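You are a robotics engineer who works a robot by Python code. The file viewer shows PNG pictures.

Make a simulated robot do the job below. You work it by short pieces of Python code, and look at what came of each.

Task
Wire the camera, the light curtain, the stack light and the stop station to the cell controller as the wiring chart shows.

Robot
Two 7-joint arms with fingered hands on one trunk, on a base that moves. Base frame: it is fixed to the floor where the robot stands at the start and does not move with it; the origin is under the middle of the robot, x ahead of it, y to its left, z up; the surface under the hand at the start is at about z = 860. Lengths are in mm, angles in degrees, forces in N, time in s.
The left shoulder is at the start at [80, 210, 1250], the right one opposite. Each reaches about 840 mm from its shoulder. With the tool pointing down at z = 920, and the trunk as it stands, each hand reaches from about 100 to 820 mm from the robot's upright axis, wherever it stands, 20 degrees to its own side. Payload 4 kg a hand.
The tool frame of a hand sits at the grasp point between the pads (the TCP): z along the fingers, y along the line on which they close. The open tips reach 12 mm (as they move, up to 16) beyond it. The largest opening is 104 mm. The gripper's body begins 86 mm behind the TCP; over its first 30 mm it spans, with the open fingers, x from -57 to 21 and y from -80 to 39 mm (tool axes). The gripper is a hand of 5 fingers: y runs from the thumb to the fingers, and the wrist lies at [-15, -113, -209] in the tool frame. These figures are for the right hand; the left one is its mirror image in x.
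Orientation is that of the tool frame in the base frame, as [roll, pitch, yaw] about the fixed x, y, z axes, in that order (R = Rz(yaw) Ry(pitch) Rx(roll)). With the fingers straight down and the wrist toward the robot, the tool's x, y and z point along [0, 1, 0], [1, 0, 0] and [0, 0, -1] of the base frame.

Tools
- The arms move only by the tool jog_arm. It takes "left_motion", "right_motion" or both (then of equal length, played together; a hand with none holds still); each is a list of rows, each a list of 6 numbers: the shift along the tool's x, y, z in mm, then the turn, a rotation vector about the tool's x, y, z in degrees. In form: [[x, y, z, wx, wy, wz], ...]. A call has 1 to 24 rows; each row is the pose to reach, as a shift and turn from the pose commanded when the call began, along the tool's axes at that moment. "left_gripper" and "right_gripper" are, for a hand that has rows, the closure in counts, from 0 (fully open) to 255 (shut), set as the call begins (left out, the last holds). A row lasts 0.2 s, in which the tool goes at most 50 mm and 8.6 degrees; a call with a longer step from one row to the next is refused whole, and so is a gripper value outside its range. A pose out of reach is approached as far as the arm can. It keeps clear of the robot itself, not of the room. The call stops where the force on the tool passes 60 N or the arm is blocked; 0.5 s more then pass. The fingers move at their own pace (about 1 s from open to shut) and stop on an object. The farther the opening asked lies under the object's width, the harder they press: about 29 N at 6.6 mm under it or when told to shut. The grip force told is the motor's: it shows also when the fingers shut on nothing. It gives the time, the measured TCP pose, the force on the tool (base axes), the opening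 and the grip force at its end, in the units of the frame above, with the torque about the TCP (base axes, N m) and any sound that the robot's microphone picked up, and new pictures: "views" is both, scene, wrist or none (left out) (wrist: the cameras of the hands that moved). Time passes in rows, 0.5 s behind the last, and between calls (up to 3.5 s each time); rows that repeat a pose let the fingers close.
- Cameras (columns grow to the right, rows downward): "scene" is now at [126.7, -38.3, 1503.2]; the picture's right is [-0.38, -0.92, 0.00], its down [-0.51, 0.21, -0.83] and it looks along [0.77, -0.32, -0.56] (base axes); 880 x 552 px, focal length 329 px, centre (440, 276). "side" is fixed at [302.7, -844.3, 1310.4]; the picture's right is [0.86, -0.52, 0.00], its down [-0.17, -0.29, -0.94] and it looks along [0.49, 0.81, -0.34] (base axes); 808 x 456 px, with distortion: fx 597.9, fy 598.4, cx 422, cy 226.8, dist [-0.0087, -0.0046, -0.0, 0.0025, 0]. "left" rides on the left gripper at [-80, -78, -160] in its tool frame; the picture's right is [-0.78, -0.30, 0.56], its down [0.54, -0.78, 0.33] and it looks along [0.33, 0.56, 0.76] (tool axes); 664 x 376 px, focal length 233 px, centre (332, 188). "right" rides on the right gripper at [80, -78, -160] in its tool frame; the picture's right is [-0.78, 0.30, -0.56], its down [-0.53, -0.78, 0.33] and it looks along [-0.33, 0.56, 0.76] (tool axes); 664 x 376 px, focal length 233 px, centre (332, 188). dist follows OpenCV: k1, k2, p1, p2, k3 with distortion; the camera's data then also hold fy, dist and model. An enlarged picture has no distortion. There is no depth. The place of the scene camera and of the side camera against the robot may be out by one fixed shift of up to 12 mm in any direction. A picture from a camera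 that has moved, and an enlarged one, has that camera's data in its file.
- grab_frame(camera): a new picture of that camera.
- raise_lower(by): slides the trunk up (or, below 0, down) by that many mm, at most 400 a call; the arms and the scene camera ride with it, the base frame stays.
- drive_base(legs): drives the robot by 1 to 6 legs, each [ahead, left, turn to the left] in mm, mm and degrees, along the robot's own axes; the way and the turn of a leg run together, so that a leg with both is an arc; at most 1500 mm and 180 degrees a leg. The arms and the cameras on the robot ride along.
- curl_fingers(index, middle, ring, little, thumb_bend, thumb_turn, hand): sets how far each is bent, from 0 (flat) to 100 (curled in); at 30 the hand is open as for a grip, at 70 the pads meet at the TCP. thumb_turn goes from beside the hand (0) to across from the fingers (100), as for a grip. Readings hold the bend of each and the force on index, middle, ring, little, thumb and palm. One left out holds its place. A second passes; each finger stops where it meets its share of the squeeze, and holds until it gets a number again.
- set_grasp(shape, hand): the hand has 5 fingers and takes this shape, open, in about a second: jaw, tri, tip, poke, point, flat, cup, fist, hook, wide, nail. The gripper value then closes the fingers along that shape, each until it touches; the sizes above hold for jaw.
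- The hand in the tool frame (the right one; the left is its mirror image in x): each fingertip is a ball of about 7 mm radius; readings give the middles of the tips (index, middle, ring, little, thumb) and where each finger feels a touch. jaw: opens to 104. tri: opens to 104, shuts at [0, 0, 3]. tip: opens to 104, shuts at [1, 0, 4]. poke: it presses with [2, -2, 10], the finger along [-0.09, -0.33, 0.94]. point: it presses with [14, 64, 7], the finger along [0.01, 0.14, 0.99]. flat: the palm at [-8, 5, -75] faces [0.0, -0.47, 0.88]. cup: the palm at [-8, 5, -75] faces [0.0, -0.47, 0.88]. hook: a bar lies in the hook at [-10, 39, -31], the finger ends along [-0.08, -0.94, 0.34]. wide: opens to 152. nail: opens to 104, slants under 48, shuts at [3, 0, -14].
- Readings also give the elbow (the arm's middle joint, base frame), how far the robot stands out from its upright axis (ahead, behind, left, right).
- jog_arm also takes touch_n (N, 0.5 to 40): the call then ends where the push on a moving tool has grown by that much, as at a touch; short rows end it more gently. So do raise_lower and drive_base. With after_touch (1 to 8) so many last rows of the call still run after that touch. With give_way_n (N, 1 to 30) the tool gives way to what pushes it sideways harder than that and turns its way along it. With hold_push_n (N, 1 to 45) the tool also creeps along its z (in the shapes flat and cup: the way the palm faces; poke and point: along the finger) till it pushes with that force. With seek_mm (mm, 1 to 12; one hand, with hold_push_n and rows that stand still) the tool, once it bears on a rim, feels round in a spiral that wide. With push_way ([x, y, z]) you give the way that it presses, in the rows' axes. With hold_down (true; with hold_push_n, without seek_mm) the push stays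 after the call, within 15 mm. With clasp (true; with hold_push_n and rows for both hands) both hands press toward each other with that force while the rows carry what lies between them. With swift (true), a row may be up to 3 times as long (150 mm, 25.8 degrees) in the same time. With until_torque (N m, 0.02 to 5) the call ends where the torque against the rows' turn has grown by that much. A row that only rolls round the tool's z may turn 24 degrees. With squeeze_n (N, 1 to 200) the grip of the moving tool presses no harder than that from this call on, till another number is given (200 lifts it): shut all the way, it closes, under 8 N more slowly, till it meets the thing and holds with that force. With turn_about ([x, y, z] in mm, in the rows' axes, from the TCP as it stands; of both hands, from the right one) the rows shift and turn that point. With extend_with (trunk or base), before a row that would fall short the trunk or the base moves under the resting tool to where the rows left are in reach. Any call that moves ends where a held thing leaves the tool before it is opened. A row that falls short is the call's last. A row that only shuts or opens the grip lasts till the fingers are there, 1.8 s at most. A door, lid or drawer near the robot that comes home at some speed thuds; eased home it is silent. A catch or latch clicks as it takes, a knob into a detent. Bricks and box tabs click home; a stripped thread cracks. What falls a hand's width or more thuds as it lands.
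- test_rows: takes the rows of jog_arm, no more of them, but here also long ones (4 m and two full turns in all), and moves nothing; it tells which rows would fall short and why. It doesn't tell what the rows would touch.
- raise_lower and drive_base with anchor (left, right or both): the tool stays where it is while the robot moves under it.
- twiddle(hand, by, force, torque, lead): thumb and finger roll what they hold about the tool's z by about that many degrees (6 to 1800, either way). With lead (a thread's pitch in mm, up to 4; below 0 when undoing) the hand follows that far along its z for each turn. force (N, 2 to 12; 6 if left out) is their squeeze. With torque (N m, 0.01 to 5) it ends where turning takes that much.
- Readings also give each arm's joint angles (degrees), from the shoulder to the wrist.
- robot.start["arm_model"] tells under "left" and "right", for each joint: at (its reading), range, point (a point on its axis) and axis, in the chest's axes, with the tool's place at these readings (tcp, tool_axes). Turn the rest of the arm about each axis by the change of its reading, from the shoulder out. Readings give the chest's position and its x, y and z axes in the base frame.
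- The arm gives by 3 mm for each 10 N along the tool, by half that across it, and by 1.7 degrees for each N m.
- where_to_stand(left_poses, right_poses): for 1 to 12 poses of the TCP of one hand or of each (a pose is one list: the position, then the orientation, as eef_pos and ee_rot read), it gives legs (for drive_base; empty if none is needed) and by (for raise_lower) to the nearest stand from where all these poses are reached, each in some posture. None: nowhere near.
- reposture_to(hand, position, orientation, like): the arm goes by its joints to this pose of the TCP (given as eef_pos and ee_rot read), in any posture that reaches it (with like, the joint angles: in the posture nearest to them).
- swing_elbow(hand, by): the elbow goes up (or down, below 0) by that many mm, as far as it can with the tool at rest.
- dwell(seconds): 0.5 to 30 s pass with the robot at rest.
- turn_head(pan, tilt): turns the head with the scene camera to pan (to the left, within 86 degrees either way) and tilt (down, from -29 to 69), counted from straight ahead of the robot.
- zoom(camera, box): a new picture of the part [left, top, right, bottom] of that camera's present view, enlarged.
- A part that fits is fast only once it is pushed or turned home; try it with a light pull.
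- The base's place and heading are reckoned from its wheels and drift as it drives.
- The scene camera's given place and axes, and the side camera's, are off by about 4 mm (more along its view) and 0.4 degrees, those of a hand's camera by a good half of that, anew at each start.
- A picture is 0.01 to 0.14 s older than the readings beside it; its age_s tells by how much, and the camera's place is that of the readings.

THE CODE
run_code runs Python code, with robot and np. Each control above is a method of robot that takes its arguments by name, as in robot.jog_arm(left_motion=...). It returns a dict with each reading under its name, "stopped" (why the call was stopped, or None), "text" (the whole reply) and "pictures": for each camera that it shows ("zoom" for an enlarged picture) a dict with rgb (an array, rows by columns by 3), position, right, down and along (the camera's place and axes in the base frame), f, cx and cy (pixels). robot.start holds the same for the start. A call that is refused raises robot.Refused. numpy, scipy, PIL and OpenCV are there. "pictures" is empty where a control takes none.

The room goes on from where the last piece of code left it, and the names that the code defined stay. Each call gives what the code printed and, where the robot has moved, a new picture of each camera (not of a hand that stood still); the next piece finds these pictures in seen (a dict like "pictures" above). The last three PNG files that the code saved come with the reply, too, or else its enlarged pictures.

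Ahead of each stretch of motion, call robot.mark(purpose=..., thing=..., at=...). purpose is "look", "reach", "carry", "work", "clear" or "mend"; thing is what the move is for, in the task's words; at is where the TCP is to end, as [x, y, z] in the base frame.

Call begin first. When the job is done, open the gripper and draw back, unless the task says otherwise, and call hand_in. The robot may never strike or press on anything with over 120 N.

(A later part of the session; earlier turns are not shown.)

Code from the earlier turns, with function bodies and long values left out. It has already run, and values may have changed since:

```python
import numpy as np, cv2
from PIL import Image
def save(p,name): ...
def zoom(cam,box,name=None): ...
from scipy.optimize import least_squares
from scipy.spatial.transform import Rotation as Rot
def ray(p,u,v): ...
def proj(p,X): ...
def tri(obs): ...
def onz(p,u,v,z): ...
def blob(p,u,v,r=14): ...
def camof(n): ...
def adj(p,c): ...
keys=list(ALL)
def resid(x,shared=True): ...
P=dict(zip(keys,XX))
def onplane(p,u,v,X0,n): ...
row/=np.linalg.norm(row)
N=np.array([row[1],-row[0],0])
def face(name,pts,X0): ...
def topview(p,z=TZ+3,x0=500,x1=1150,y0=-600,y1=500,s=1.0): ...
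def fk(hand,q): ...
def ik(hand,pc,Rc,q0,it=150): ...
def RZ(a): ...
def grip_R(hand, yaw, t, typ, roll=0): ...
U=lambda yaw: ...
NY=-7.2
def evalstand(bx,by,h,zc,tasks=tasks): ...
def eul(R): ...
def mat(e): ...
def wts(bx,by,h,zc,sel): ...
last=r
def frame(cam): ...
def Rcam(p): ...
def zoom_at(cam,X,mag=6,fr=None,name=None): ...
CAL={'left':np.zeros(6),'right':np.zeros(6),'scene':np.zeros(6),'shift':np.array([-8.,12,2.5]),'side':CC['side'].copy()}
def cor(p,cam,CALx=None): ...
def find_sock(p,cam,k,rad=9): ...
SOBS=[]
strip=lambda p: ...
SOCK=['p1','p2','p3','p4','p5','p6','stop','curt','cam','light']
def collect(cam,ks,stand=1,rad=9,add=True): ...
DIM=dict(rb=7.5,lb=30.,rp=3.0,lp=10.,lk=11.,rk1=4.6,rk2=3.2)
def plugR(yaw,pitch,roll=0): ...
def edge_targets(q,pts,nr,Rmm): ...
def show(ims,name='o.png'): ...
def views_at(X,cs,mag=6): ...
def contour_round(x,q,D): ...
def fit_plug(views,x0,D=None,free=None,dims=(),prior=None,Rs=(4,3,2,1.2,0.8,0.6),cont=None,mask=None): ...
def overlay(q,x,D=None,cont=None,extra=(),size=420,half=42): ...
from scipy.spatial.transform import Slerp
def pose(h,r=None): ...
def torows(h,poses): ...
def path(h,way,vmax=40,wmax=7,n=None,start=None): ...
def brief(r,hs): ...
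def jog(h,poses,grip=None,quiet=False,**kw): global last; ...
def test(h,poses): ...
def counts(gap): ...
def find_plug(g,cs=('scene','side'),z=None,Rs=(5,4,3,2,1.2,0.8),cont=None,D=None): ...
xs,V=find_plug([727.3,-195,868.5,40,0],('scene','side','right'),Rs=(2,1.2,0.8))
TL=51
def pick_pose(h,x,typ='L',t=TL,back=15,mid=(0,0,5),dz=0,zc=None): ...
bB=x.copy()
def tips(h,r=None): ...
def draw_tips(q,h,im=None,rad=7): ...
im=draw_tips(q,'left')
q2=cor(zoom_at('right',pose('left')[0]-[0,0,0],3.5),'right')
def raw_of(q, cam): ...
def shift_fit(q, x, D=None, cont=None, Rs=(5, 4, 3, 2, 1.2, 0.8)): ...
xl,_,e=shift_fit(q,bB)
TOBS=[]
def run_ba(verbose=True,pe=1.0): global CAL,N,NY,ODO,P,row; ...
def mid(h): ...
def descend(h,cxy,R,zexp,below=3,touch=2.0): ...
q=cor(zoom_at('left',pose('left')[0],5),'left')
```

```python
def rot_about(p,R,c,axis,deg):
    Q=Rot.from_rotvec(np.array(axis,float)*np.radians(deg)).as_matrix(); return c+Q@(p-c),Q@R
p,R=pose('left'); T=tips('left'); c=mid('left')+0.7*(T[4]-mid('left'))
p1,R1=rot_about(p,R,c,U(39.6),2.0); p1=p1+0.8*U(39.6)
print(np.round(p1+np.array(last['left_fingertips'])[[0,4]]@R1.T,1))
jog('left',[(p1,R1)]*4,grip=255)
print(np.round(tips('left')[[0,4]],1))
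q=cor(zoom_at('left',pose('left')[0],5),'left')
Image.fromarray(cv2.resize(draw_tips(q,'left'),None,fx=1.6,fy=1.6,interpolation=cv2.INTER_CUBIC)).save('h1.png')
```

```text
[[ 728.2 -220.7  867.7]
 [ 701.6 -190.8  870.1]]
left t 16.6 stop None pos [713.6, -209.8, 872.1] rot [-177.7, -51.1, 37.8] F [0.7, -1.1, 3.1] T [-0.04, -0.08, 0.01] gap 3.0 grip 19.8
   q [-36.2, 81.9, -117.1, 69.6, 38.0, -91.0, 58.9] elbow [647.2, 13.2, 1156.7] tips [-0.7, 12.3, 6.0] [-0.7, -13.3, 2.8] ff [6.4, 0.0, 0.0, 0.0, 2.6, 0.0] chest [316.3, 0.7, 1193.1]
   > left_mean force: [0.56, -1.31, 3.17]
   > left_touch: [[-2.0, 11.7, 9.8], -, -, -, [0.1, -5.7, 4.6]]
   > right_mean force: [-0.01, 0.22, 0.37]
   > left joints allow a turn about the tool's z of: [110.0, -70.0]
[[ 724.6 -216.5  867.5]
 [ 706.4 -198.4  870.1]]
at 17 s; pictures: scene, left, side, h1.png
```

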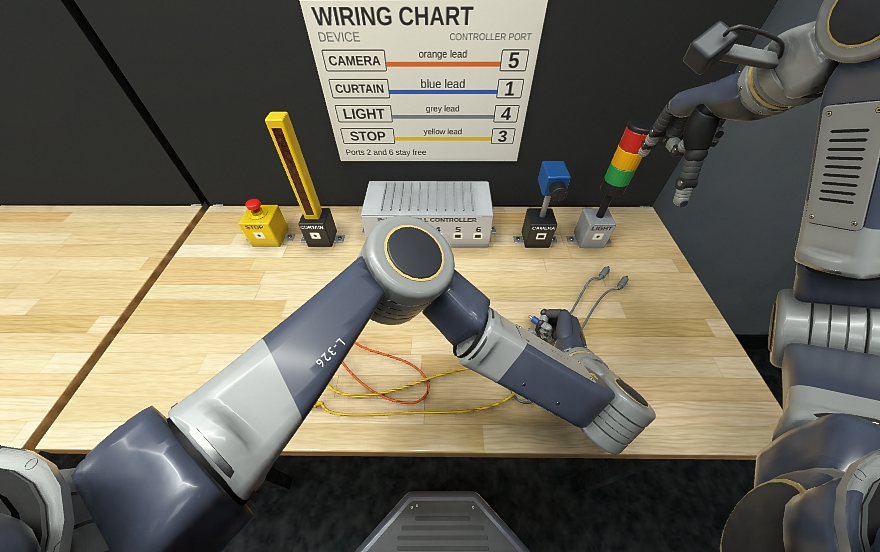

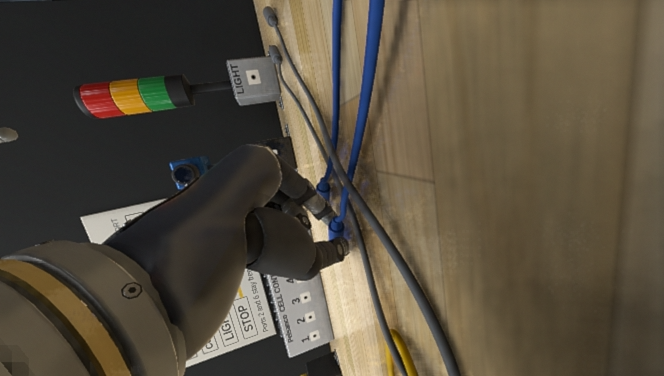

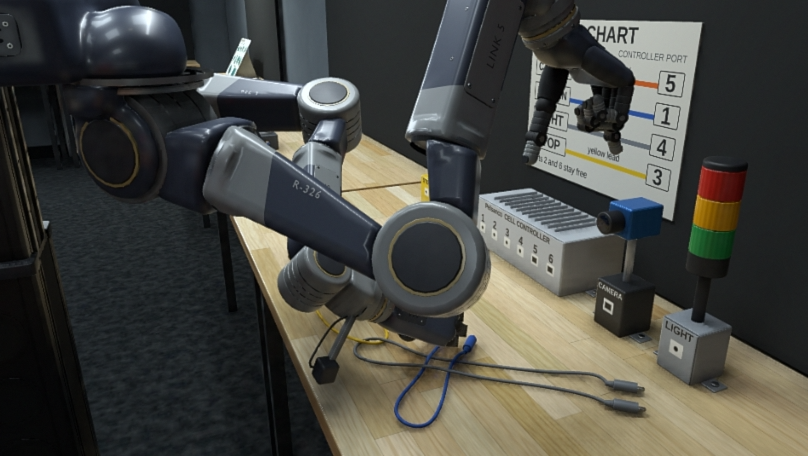

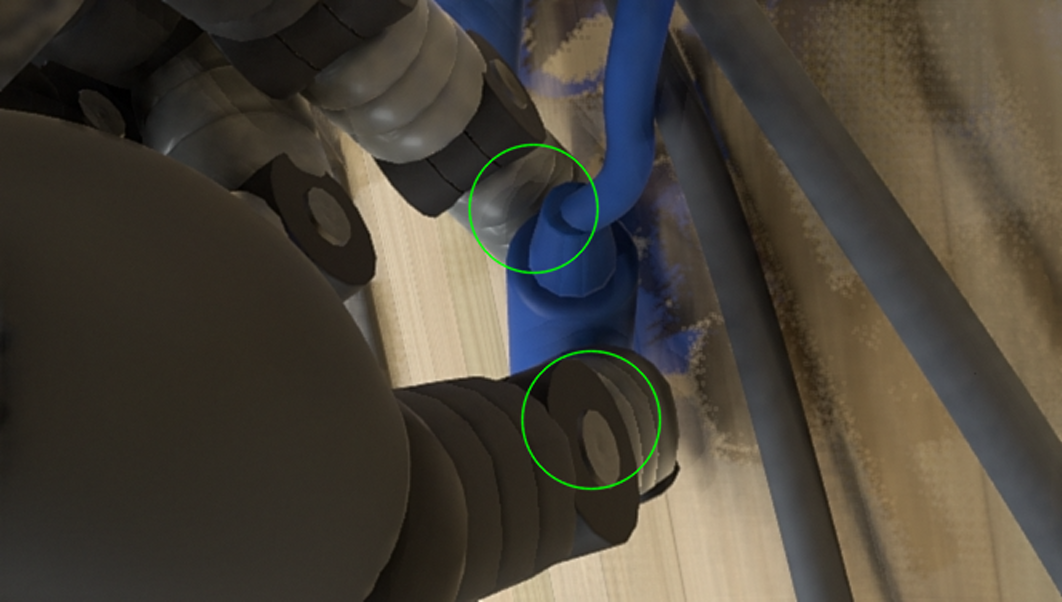

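```python
robot.mark(purpose='carry',thing='blue lead, first plug, to the light curtain',at=(P['curt']-30*N).round().tolist())
p,R=pose('left')
jog('left',[(p+[0,0,z]+0.25*max(0,z-12)*U(50),R) for z in(2,6,13,22,31,37,40)])
print(np.round(tips('left')[[0,4]],1),last['left_bend'])
q=cor(zoom_at('left',pose('left')[0],5),'left')
Image.fromarray(cv2.resize(draw_tips(q,'left'),None,fx=1.6,fy=1.6,interpolation=cv2.INTER_CUBIC)).save('h1.png')
q2=cor(zoom_at('right',pose('left')[0]-[0,0,0],5),'right')
Image.fromarray(cv2.resize(draw_tips(q2,'left'),None,fx=1.6,fy=1.6,interpolation=cv2.INTER_CUBIC)).save('h2.png')
```

```text
left t 18.5 stop None pos [717.9, -203.5, 908.6] rot [-177.2, -50.9, 37.4] F [-0.2, 0.0, -0.1] T [0.03, -0.01, -0.02] gap 3.9 grip 13.1
   q [-33.1, 86.2, -114.1, 74.9, 39.5, -93.9, 56.2] elbow [658.2, 22.8, 1183.6] tips [-1.0, 9.6, 5.8] [-4.9, -11.7, 3.4] ff [13.6, 0.1, 0.0, 0.0, 13.4, 0.0] chest [316.6, 0.8, 1193.1]
   > left_touch: [[-2.0, 6.2, 5.0], -, -, -, [-4.6, -7.3, 4.2]]
   > left joints allow a turn about the tool's z of: [120.0, -80.0]
[[ 726.9 -208.3  903.9]
 [ 710.  -194.6  903. ]] [65.0, 100.0, 100.0, 100.0, 67.0, 100.0]
at 20 s; pictures: scene, left, side, h1.png, h2.png
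```

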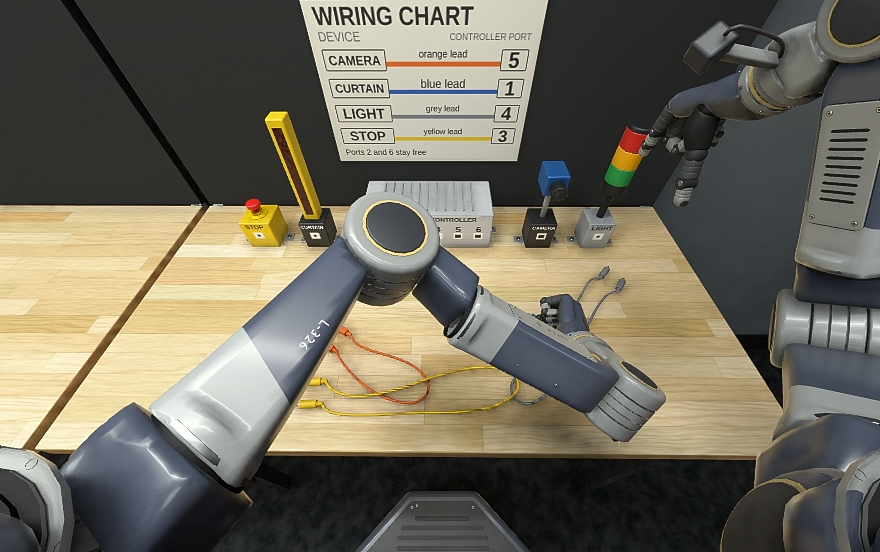

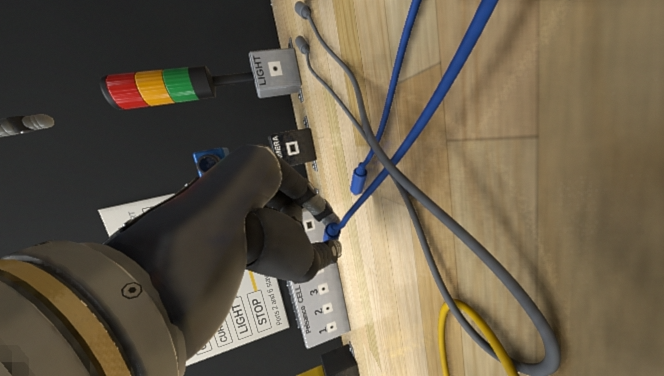

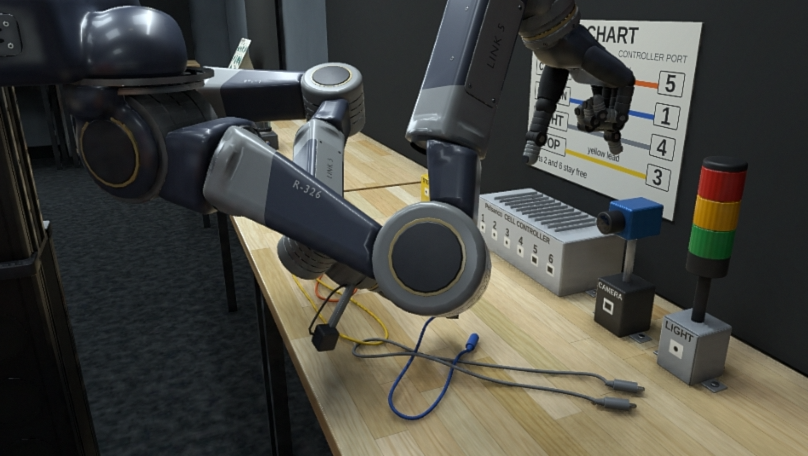

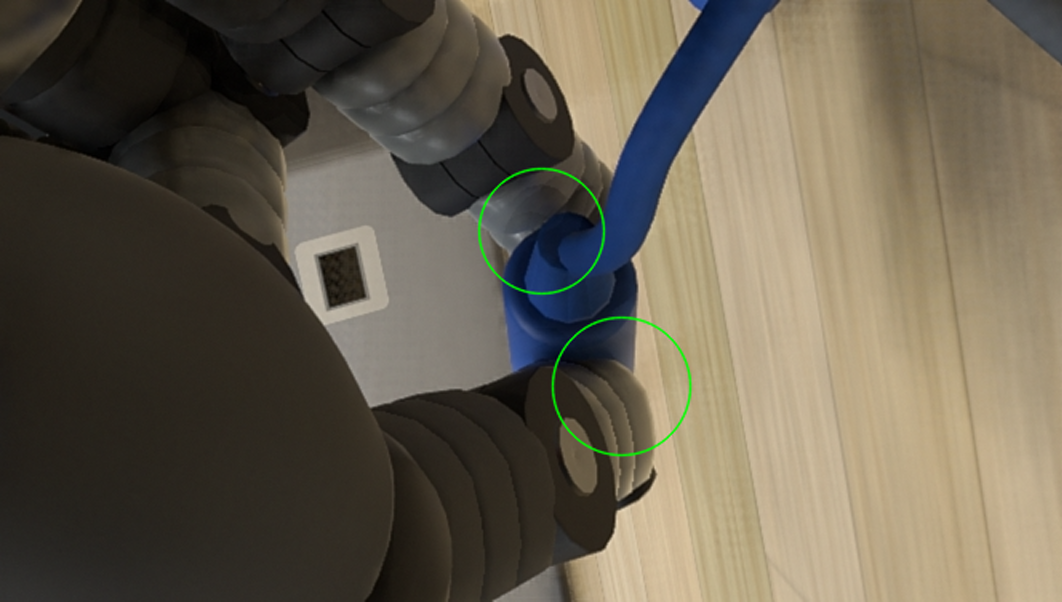

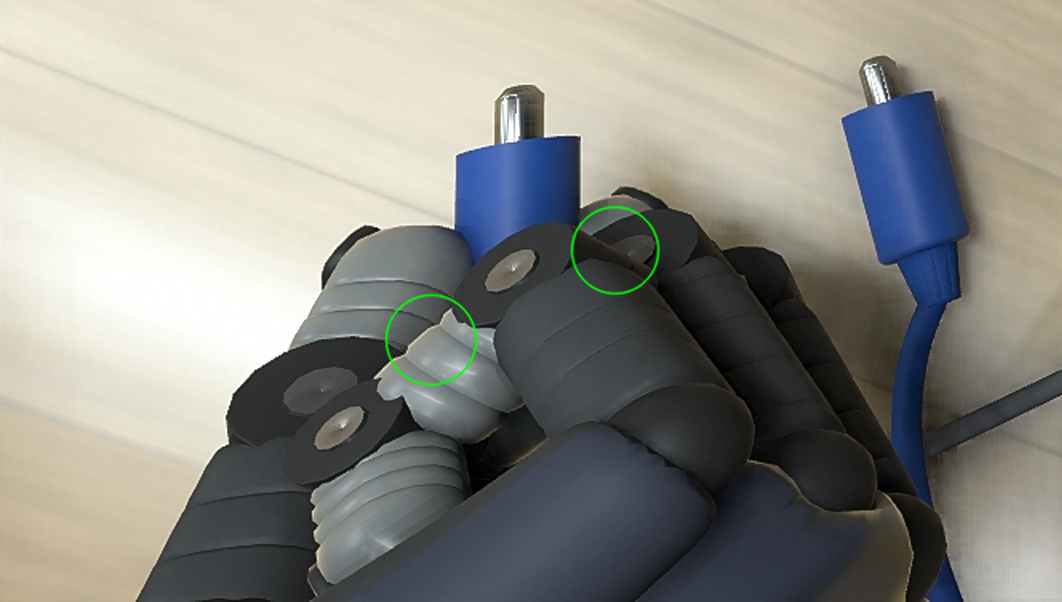

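```python
def colour_mask(col):
    def m(q,pts,ids):
        # body points count only where the plug's colour lies just inside the contour
        lab=cv2.cvtColor(np.asarray(q['rgb']).astype(np.uint8),cv2.COLOR_RGB2HSV)
        c=pts[ids==0].mean(0); uv=proj(q,pts); uc=proj(q,c); w=np.ones(len(pts))
        H,W=lab.shape[:2]
        for i in range(len(pts)):
            if ids[i] in(3,4,-1): continue
            ok=0
            for f in(0.15,0.3):
                u=uv[i]+(uc-uv[i])*f
                if 0<=u[0]<W and 0<=u[1]<H:
                    h,s,v=lab[int(u[1]),int(u[0])].astype(int)
                    ok+= {'blue':100<h<125 and s>110,'yellow':19<h<33 and s>175,'orange':3<h<16 and s>160,'grey':True}[col]
            w[i]=ok>0
        return w
    return m
def to_tool(h,x):
    p,R=pose(h); return R.T@(np.array(x[:3])-p),R.T@plugR(*x[3:])
def from_tool(h,g,pr=None):
    p,R=pr or pose(h); e=Rot.from_matrix(R@g[1]).as_euler('ZYX',degrees=True); return np.r_[p+R@g[0],e[0],-e[1],e[2]]
p,R=pose('left'); x0=np.r_[p+R@[0,0,4]+17*U(36),36,0]
V2=[q,q2]
x,_,e=fit_plug(V2,x0,Rs=(4,3,2,1.2,0.8,0.6),mask=colour_mask('blue')); print(np.round(x,1),e)
show([overlay(v,x,half=30) for v in V2]); G=to_tool('left',x); print(np.round(G[0],1),np.round(G[1][:,0],3))
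```

```text
[ 737.  -189.3  901.8   31.5   -7.4] 0.3336717263249585
[ 9.8  1.4 22.7] [0.522 0.144 0.841]
at 20 s; pictures: o.png
```

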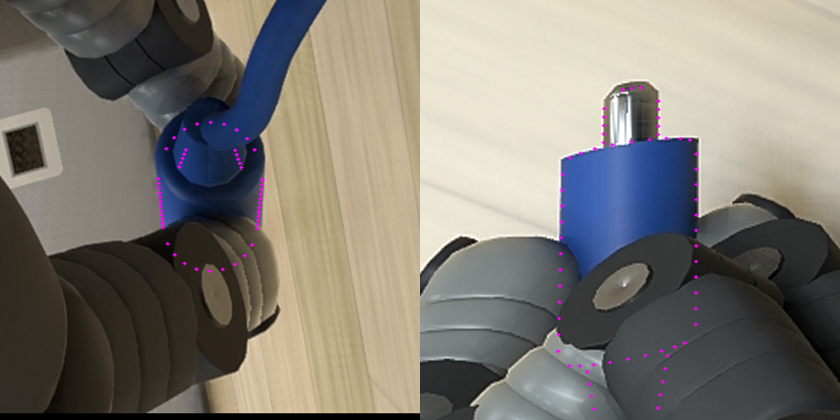

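```python
_cr=contour_round
def contour_round2(x,q,D):
    pts,nr,ids=_cr(x,q,D); c=np.array(x[:3]); Rm=plugR(x[3],x[4]); a=Rm[:,0]; w=q['position']-c; behind=(w@a)/np.linalg.norm(w)<-0.5
    wp=w-(w@a)*a; e1=wp/np.linalg.norm(wp); e2=np.cross(a,e1); P2=[];N2=[];I2=[]
    for th in np.radians([-100,-85,-70,70,85,100]):
        d=-np.cos(th)*e1+np.sin(th)*e2; P2.append(c-(D['lb']-0.8)*a+D['rb']*d); N2.append(d); I2.append(2 if behind and abs(th)<1.6 else -1)
    for th in np.radians(np.linspace(-60,60,7)):
        d=np.cos(th)*e1+np.sin(th)*e2; P2.append(c-D['lb']*a+D['rk1']*d); N2.append(d); I2.append(5 if behind else -1)
    if behind: ids=ids.copy(); i2=np.nonzero(ids==2)[0]; ids[i2[2:-2]]=-1
    return np.vstack([pts,P2]),np.vstack([nr,N2]),np.r_[ids,I2]
def fit2(views,x0,sig,D=None,prior=None,Rs=(3,2,1.2,0.8,0.5,0.4),cont=None,mask=None,sh0=None,free=None):
    cont=cont or contour_round2; D=D or DIM; x=np.array(x0,float); n=len(x); sh=np.zeros((len(views),2)) if sh0 is None else np.array(sh0,float)
    fr=np.ones(n); 
    if free is not None: fr[:]=0; fr[free]=1
    def sv(q,s): q2=dict(q); q2['position']=q['position']+s[0]*q['right']+s[1]*q['down']; return q2
    for Rmm in Rs:
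        T=[]
        for q,s in zip(views,sh):
            q2=sv(q,s); pts,nr,ids=cont(x,q2,D); tg,nn,w,sc=edge_targets(q2,pts,nr,Rmm); q['_f']=q2['_f']; w=w*(ids>=0)
            if mask: w=w*mask(q2,pts,ids)
            T.append((tg,nn,w,sc))
        def res(y):
            xx=x+y[:n]*fr; ss=sh+y[n:].reshape(-1,2); r=[]
            for q,s,(tg,nn,w,sc) in zip(views,ss,T):
                q2=sv(q,s); e=((proj(q2,cont(xx,q2,D)[0])-tg)*nn).sum(1)*w/(0.6+0.06*sc); k=max(1,Rmm*2)
                r+=list(np.sign(e)*k*np.sqrt(np.log1p((e/k)**2)))
            if prior: r+=list(prior(xx))
            return np.array(r+list((ss/np.array(sig)[:,None]).ravel())+list(y*0.03),float)
        s=least_squares(res,np.zeros(n+sh.size),max_nfev=20); x=x+s.x[:n]*fr; sh=sh+s.x[n:].reshape(-1,2)
    sd=np.sqrt(np.diag(np.linalg.pinv(s.jac.T@s.jac)))[:n]
    return x,[sv(q,s_) for q,s_ in zip(views,sh)],sh,sd
x,Vs,sh,sd=fit2(V2,np.r_[x[:4],-2],[0.05,1.0],mask=colour_mask('blue')); print(np.round(x,1),np.round(sh,1),np.round(sd,2))
show([overlay(v,x,half=24,size=600,cont=contour_round2) for v in Vs]); G=to_tool('left',x); print(np.round(G[0],1),np.round(G[1][:,0],3))
```

```text
[ 7.374e+02 -1.879e+02  9.036e+02  3.020e+01  8.000e-01] [[-0.  -0. ]
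 [-1.8 -0.3]] [0.85 0.35 0.3  0.29 0.51]
[11.9  0.6 22.5] [0.637 0.163 0.754]
at 20 s; pictures: o.png
```

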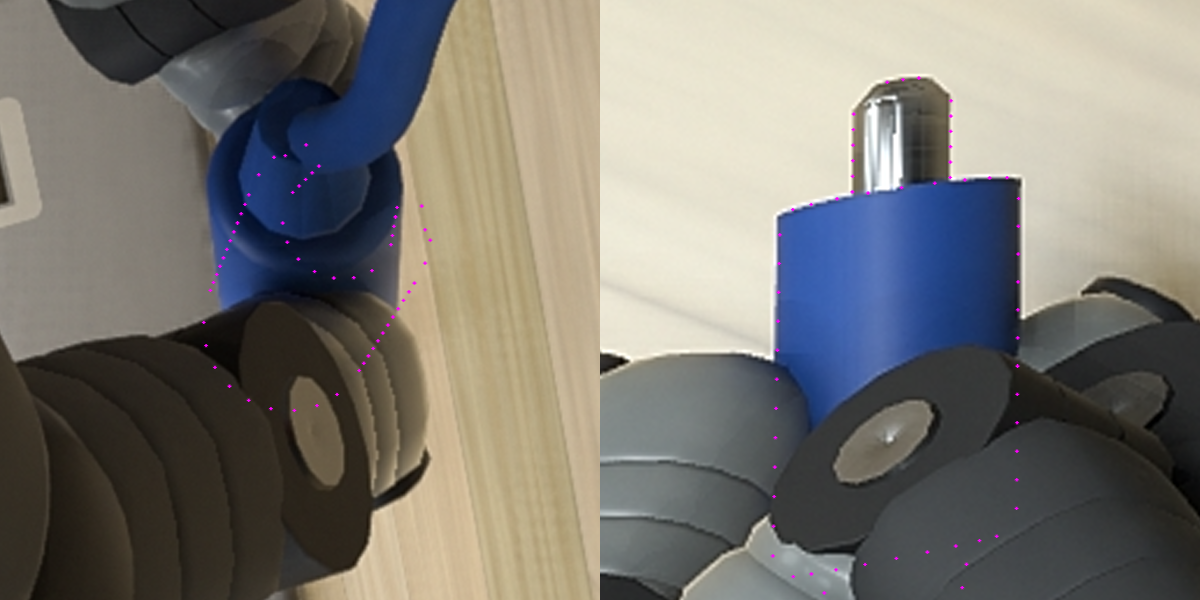

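```python
np.set_printoptions(suppress=True,linewidth=160)
x,Vs,sh,sd=fit2(V2,[736,-188.5,901.8,31,-7.4],[0.05,1.0],mask=colour_mask('blue'),Rs=(1.5,1.2,0.8,0.5,0.4)); print(np.round(x,1),np.round(sh,1),np.round(sd,2))
show([overlay(v,x,half=24,size=600,cont=contour_round2) for v in Vs]); G=to_tool('left',x); print(np.round(G[0],1),np.round(G[1][:,0],3))
```

```text
[ 736.7 -188.4  902.    31.7   -7.6] [[-0.  -0. ]
 [-1.3  0.1]] [0.8  0.3  0.19 0.32 0.35]
[10.   0.6 22.9] [0.519 0.139 0.843]
at 20 s; pictures: o.png
```

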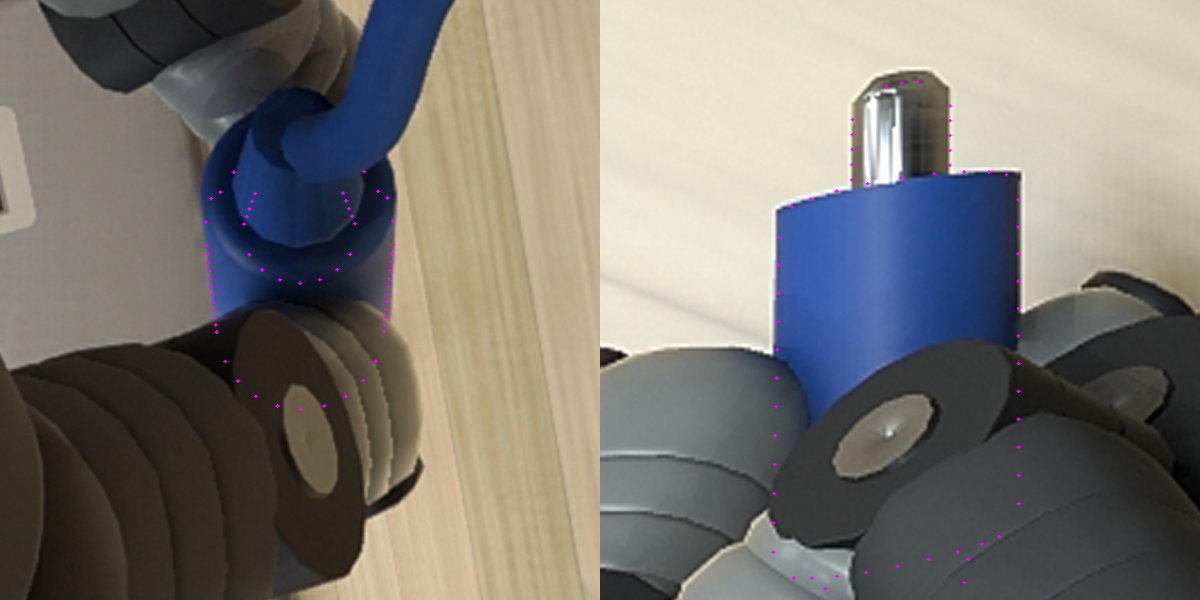

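```python
G=to_tool('left',np.array([736.2,-189.2,901.9,31.5,-7.5]))
def align_R(R,a_tool,a_des):
    a=R@a_tool; ax=np.cross(a,a_des); s=np.linalg.norm(ax)
    return Rot.from_rotvec(ax/(s+1e-12)*np.arctan2(s,a@a_des)).as_matrix()@R
def ins_pose(G,R,k,gap,D=None):
    # TCP such that the pin's tip is gap mm before socket k
    return P[k]-N*(gap+(D or DIM)['lp'])-R@G[0]
Ri=align_R(grip_R('left',NY+8,TL,'L'),G[1][:,0],N)
pi_=ins_pose(G,Ri,'curt',10); print(pi_,eul(Ri))
p,R=pose('left'); Rm=Slerp([0,1],Rot.from_matrix([R,Ri]))
pa=path('left',[(np.array([800,-70,906]),Rm(0.1).as_matrix()),(pi_-N*45-row*25+[0,0,2],Rm(0.9).as_matrix()),(pi_,Ri)],vmax=26); print(len(pa))
test('left',pa+[(pi_+20*N,Ri)])
```

```text
[969.34502449 218.75736068 903.94201453] [178.0782308  -58.0965586    2.49629025]
22
every row is in reach
left fingertips at the last pose, as now bent (base frame): [[991.0, 209.0, 902.0], [942.0, 220.0, 944.0], [945.0, 222.0, 960.0], [946.0, 224.0, 974.0], [992.0, 230.0, 910.0]]
at 20 s; pictures: scene, side
```

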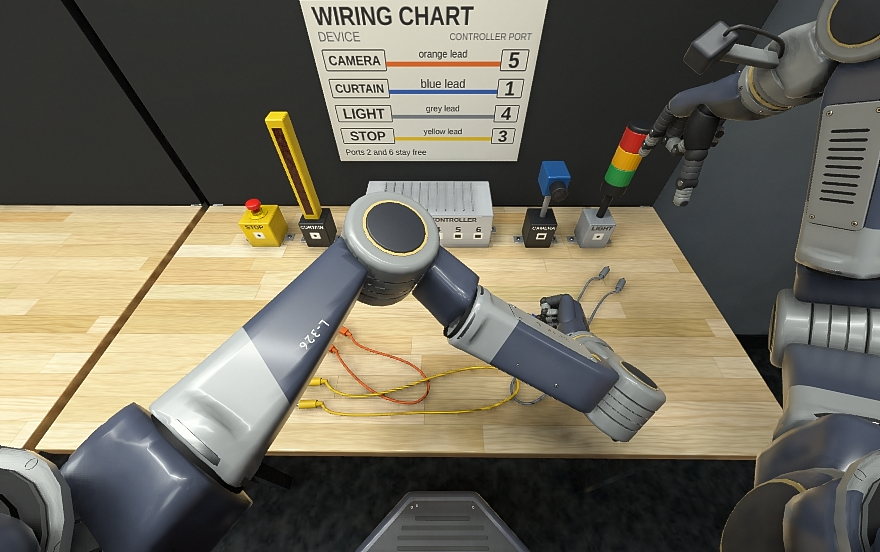

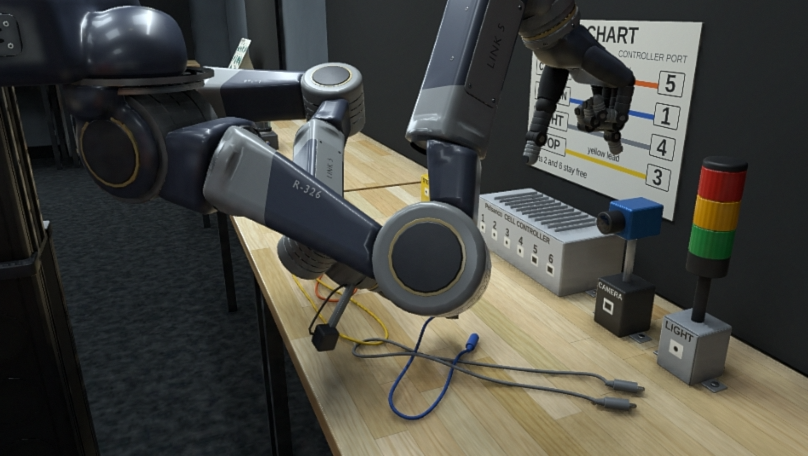

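```python
jog('left',pa)
T0=pose('left')[0]+20*N
V=views_at(T0,['left','scene','side','right'])
x=from_tool('left',G); print(np.round(x,1))
show([overlay(v,x,half=36,size=400,cont=contour_round2,extra=[P['curt']]) for v in V])
```

```text
left t 25.3 stop None pos [967.8, 218.6, 905.2] rot [178.3, -58.3, 2.4] F [-0.4, 0.4, -1.1] T [0.0, -0.03, 0.0] gap 0.0 grip 13.7
   q [69.8, 69.3, -101.5, 81.4, -53.4, 19.7, 49.2] elbow [528.4, 462.1, 1090.7] tips [-5.3, -11.6, -3.1] [7.1, -0.9, -1.3] ff [7.0, 0.1, 0.0, 0.0, 5.9, 0.0] chest [317.3, 3.1, 1193.1]
   > left_touch: [[-2.2, 2.7, -15.0], -, -, -, [4.6, 1.5, -8.4]]
   > left joints allow a turn about the tool's z of: [210.0, -80.0]
[991.7 218.1 901.6  -7.3   0.2  -1.6]
at 25 s; pictures: scene, left, side, o.png
```

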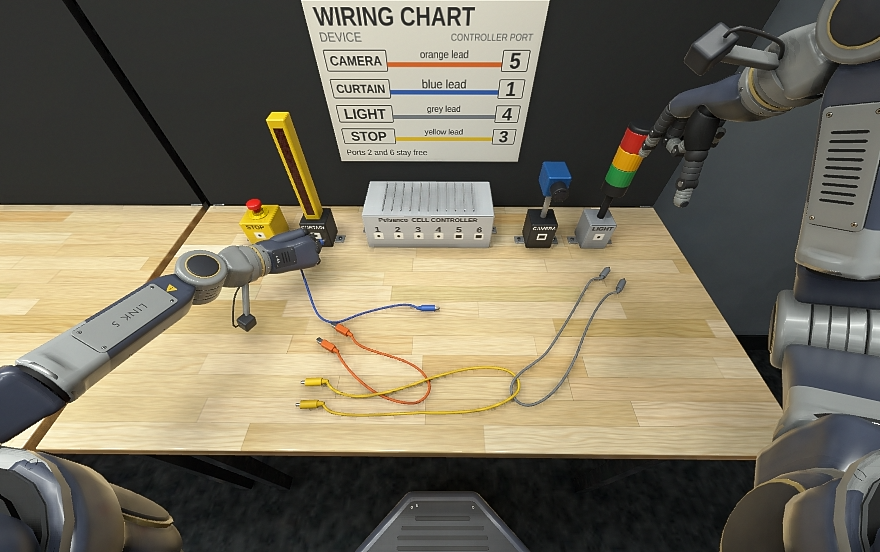

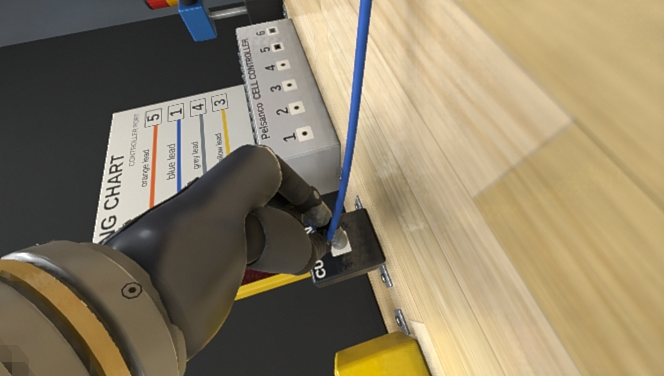

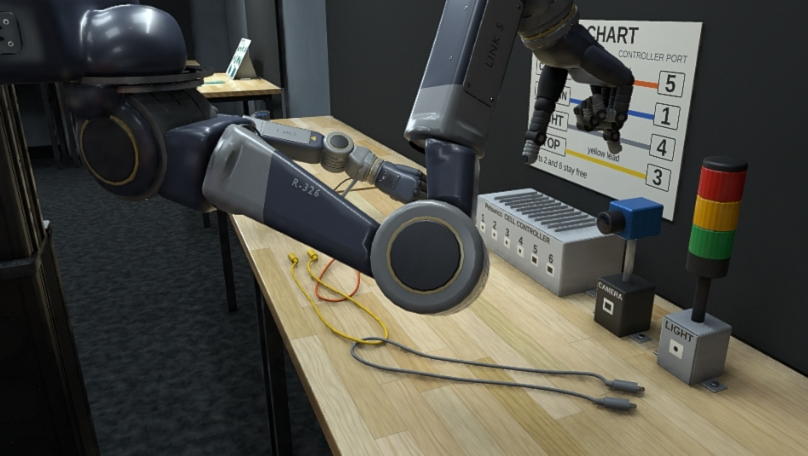

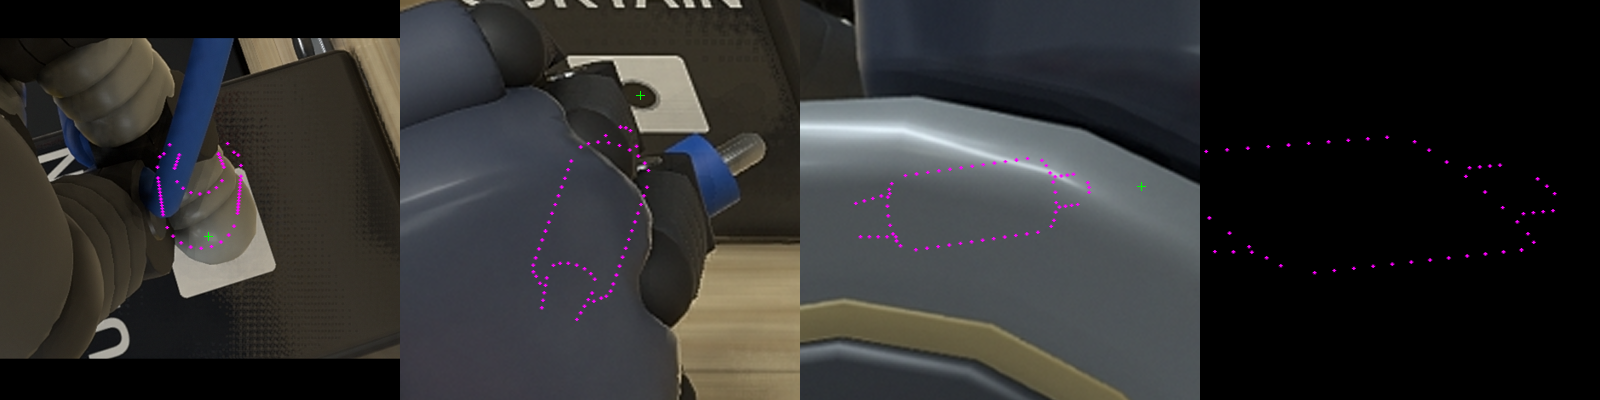

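```python
print(last['text'])
T0=pose('left')[0]
up=lambda p,k=1.5:Image.fromarray(cv2.resize(np.asarray(p['rgb']).astype(np.uint8),None,fx=k,fy=k,interpolation=cv2.INTER_CUBIC))
def bright(p,g=0.6): q=dict(p); q['rgb']=(255*(np.asarray(p['rgb'])/255.)**g).astype(np.uint8); return q
up(bright(zoom_at('left',T0,4))).save('h1.png'); up(bright(zoom_at('scene',T0,6)),1.2).save('h2.png'); up(bright(zoom_at('side',T0+[-20,0,20],6)),1.2).save('h3.png')
```

```text
t: 25.3
left_eef_pos: [967.8, 218.6, 905.2]
left_ee_rot: [178.3, -58.3, 2.4]
left_contact_force: [-0.4, 0.4, -1.1]
left_ft_torque: [0.0, -0.03, 0.0]
left_finger_gap: 0.0
left_grip_force: 13.7
left_shape: tip
left_bend: [76.0, 100.0, 100.0, 100.0, 72.0, 100.0]
left_finger forces: [7.0, 0.1, 0.0, 0.0, 5.9, 0.0]
left_fingertips: [[-5.3, -11.6, -3.1], [8.7, -1.8, -58.2], [25.7, -3.4, -66.4], [37.6, -6.0, -70.5], [7.1, -0.9, -1.3]]
left_touch: [[-2.2, 2.7, -15.0], -, -, -, [4.6, 1.5, -8.4]]
left_joint angles: [69.8, 69.3, -101.5, 81.4, -53.4, 19.7, 49.2]
left_elbow: [528.4, 462.1, 1090.7]
right_eef_pos: [790.4, -358.4, 1161.2]
right_ee_rot: [-179.8, 0.1, 83.1]
right_contact_force: [-0.9, -1.2, 0.4]
right_ft_torque: [-0.02, 0.03, -0.04]
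right_finger_gap: 104.0
right_grip_force: 0.1
right_shape: tip
right_bend: [30.0, 93.0, 95.0, 96.0, 30.0, 97.0]
right_finger forces: [0.0, 0.0, 0.1, 0.0, 0.0, 0.0]
right_fingertips: [[0.9, 58.2, 2.4], [-9.4, -3.1, -46.4], [-25.1, -7.4, -55.4], [-35.4, -7.7, -62.3], [-0.1, -59.7, 1.7]]
right_joint angles: [42.9, 77.2, -29.5, 93.9, 50.0, -115.5, 17.6]
right_elbow: [550.6, -440.6, 1107.6]
left joints allow a turn about the tool's z of: [210.0, -80.0]
trunk travel left (down, up): [-568.0, 272.0]
robot x, y, heading: [316.9, 2.0, -6.5]
stands out: [639.0, 270.0, 547.0, 486.0]
chest position: [317.3, 3.1, 1193.1]
chest axes: [[0.993, -0.1181, -0.0026], [0.1181, 0.993, -0.0002], [0.0026, -0.0001, 1.0]]
head pan, tilt: [-0.1, 50.0]
at 25 s; pictures: h1.png, h2.png, h3.png
```

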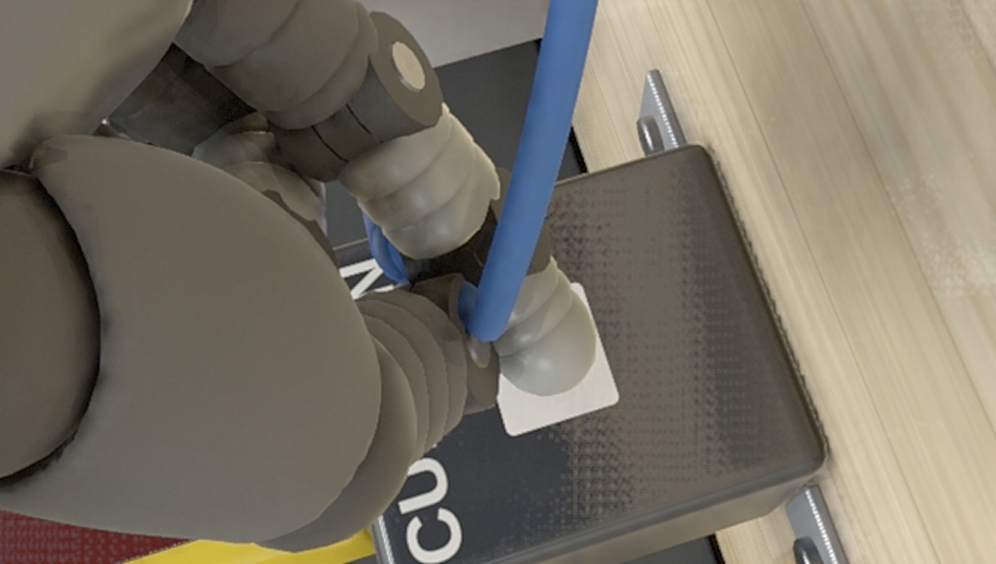

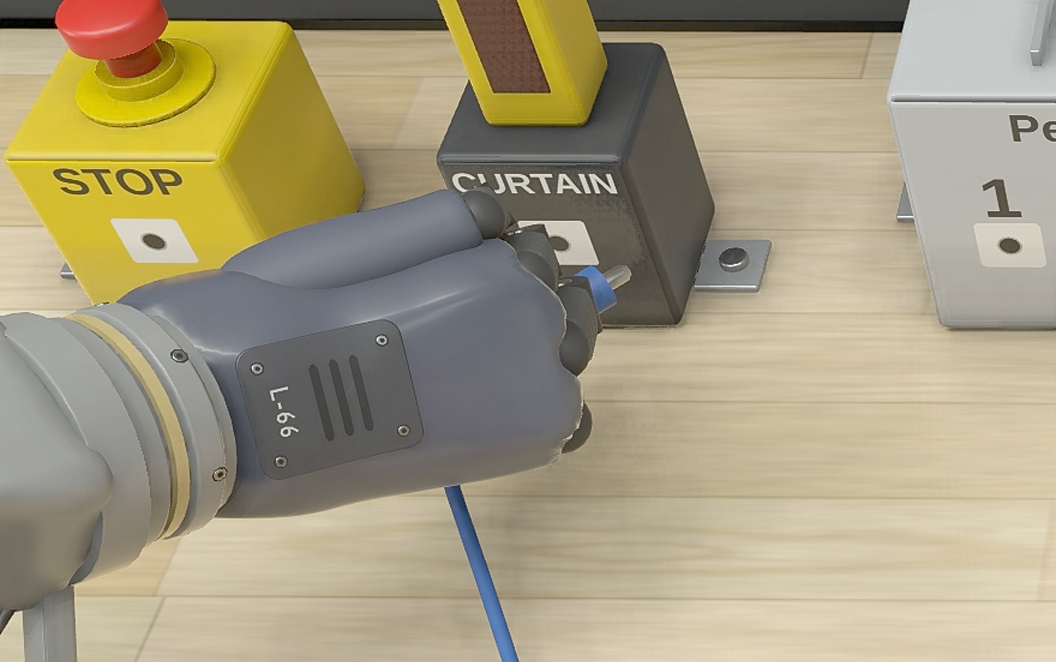

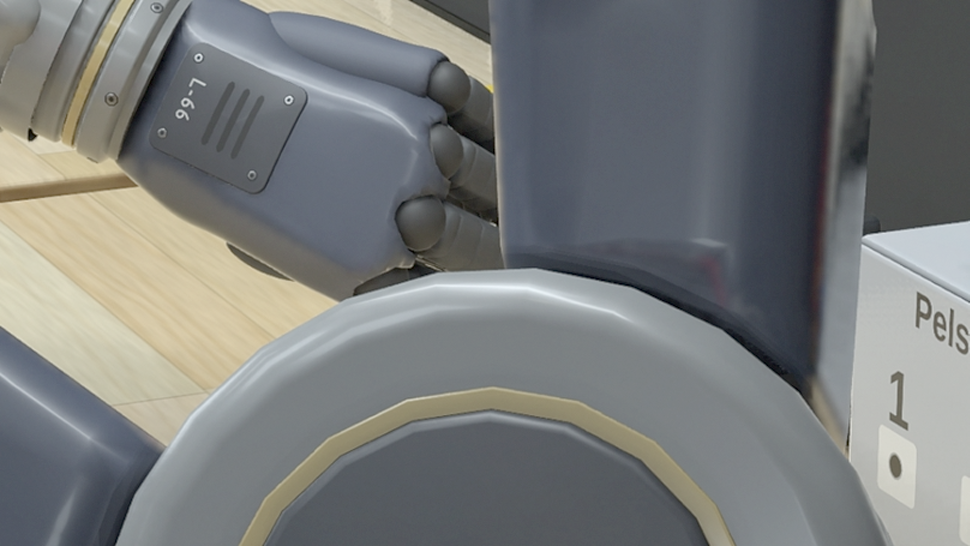

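```python
robot.mark(purpose='mend',thing='blue lead, slipped plug: lay it down',at=[932,196,876])
R1=grip_R('left',8,35,'L')
pa=path('left',[(np.array([932,196,876.]),R1)],vmax=9,wmax=4); print(len(pa))
jog('left',pa,touch_n=2.5)
T0=pose('left')[0]
up(bright(zoom_at('left',T0,4))).save('h1.png'); up(bright(zoom_at('scene',T0,6)),1.2).save('h2.png')
```

```text
9
left t 28.0 stop None pos [930.8, 197.7, 875.4] rot [-179.9, -34.9, 8.3] F [0.0, 0.9, 0.5] T [0.0, 0.0, -0.01] gap 0.0 grip 13.3
   q [57.8, 90.7, -119.9, 83.7, -45.9, 15.5, 83.3] elbow [597.6, 448.8, 1208.8] tips [-3.1, -9.8, -2.4] [7.1, -0.9, -1.3] ff [5.7, 0.0, 0.0, 0.0, 5.4, 0.0] chest [318.7, 3.4, 1192.8]
   > left_touch: [[-2.2, 3.4, -14.8], -, -, -, [4.7, 1.7, -10.8]]
   > left joints allow a turn about the tool's z of: [250.0, -300.0]
at 28 s; pictures: scene, left, side, h1.png, h2.png
```

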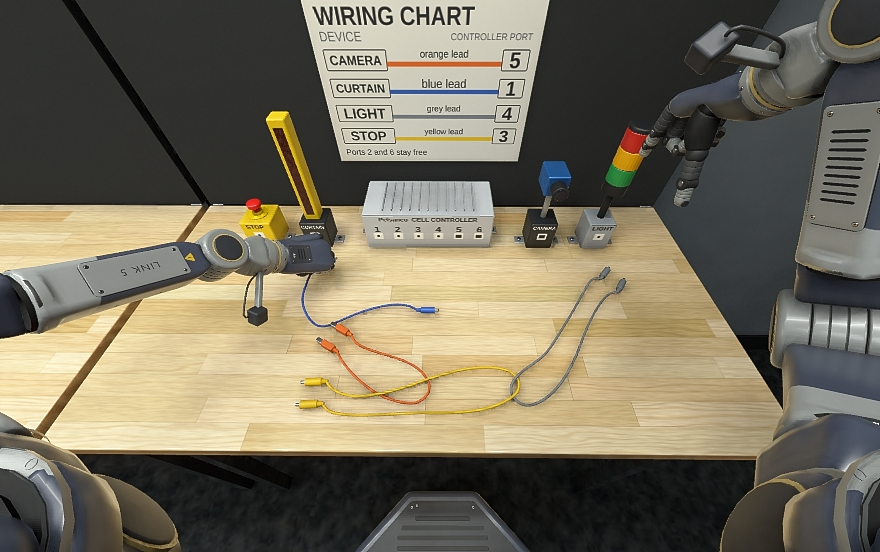

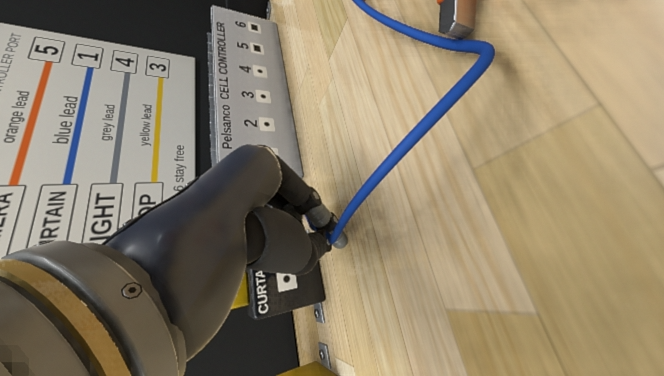

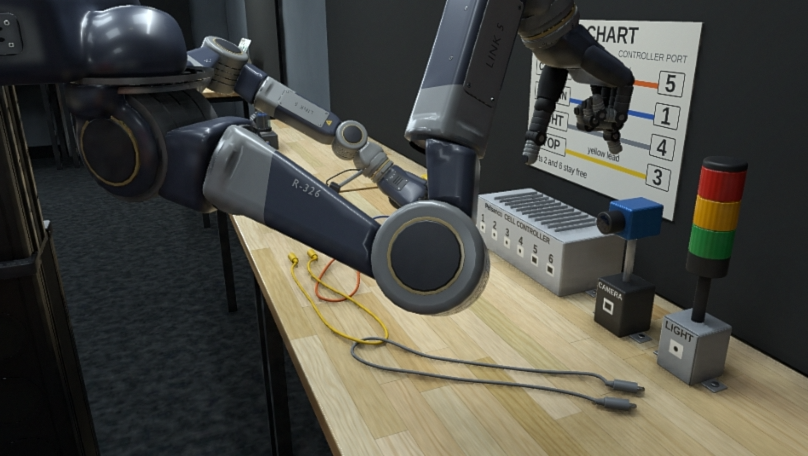

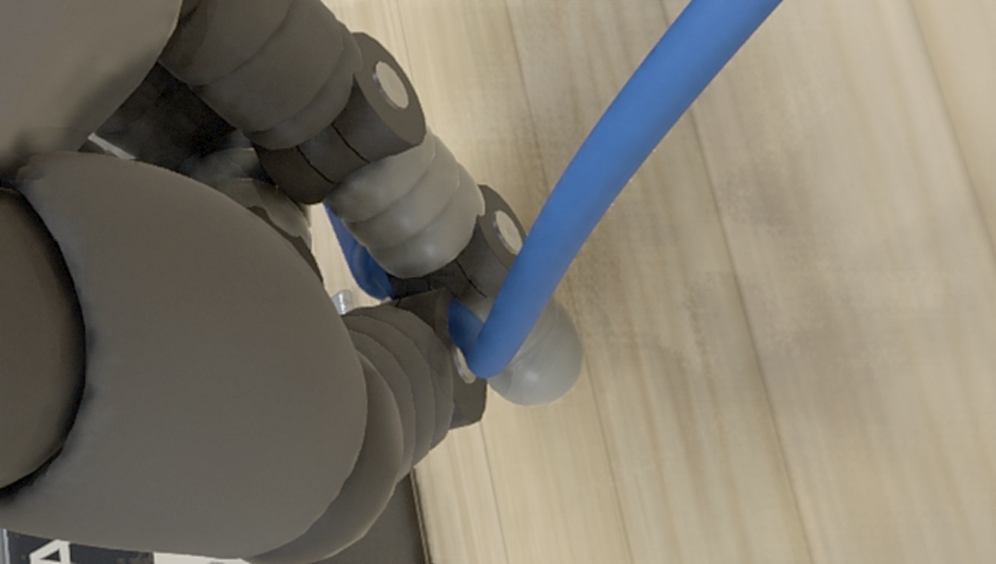

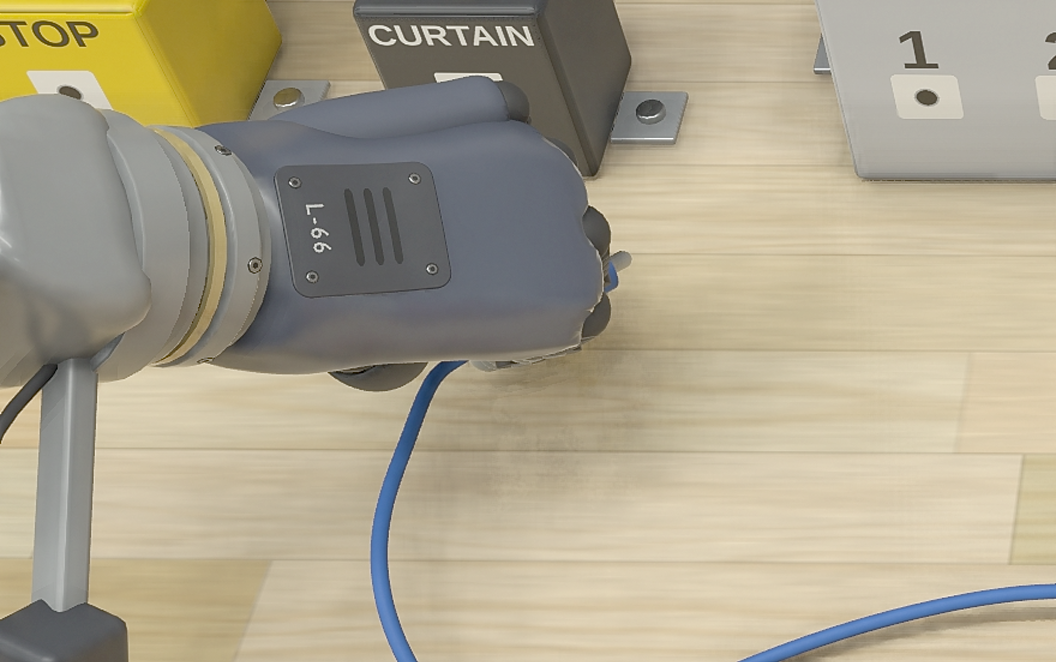

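```python
p,R=pose('left')
jog('left',[(p+[0,0,1],R),(p+[0,0,2],R),(p+[0,0,3],R),(p+[0,0,4],R)],grip=counts(60))
T0=pose('left')[0]
up(bright(zoom_at('left',T0,3))).save('h1.png')
```

```text
left t 29.2 stop None pos [931.4, 197.4, 880.5] rot [-179.9, -34.9, 8.3] F [0.2, -0.8, 0.3] T [0.05, 0.01, -0.04] gap 59.4 grip 0.1
   q [57.7, 91.3, -119.8, 83.9, -45.7, 15.7, 83.6] elbow [593.7, 446.2, 1210.8] tips [0.0, 36.7, 3.8] [0.6, -39.0, 2.7] ff [0.0, 0.0, 0.0, 0.1, 0.1, 0.0] chest [318.7, 3.5, 1192.8]
   > left joints allow a turn about the tool's z of: [250.0, -300.0]
at 29 s; pictures: scene, left, side, h1.png
```

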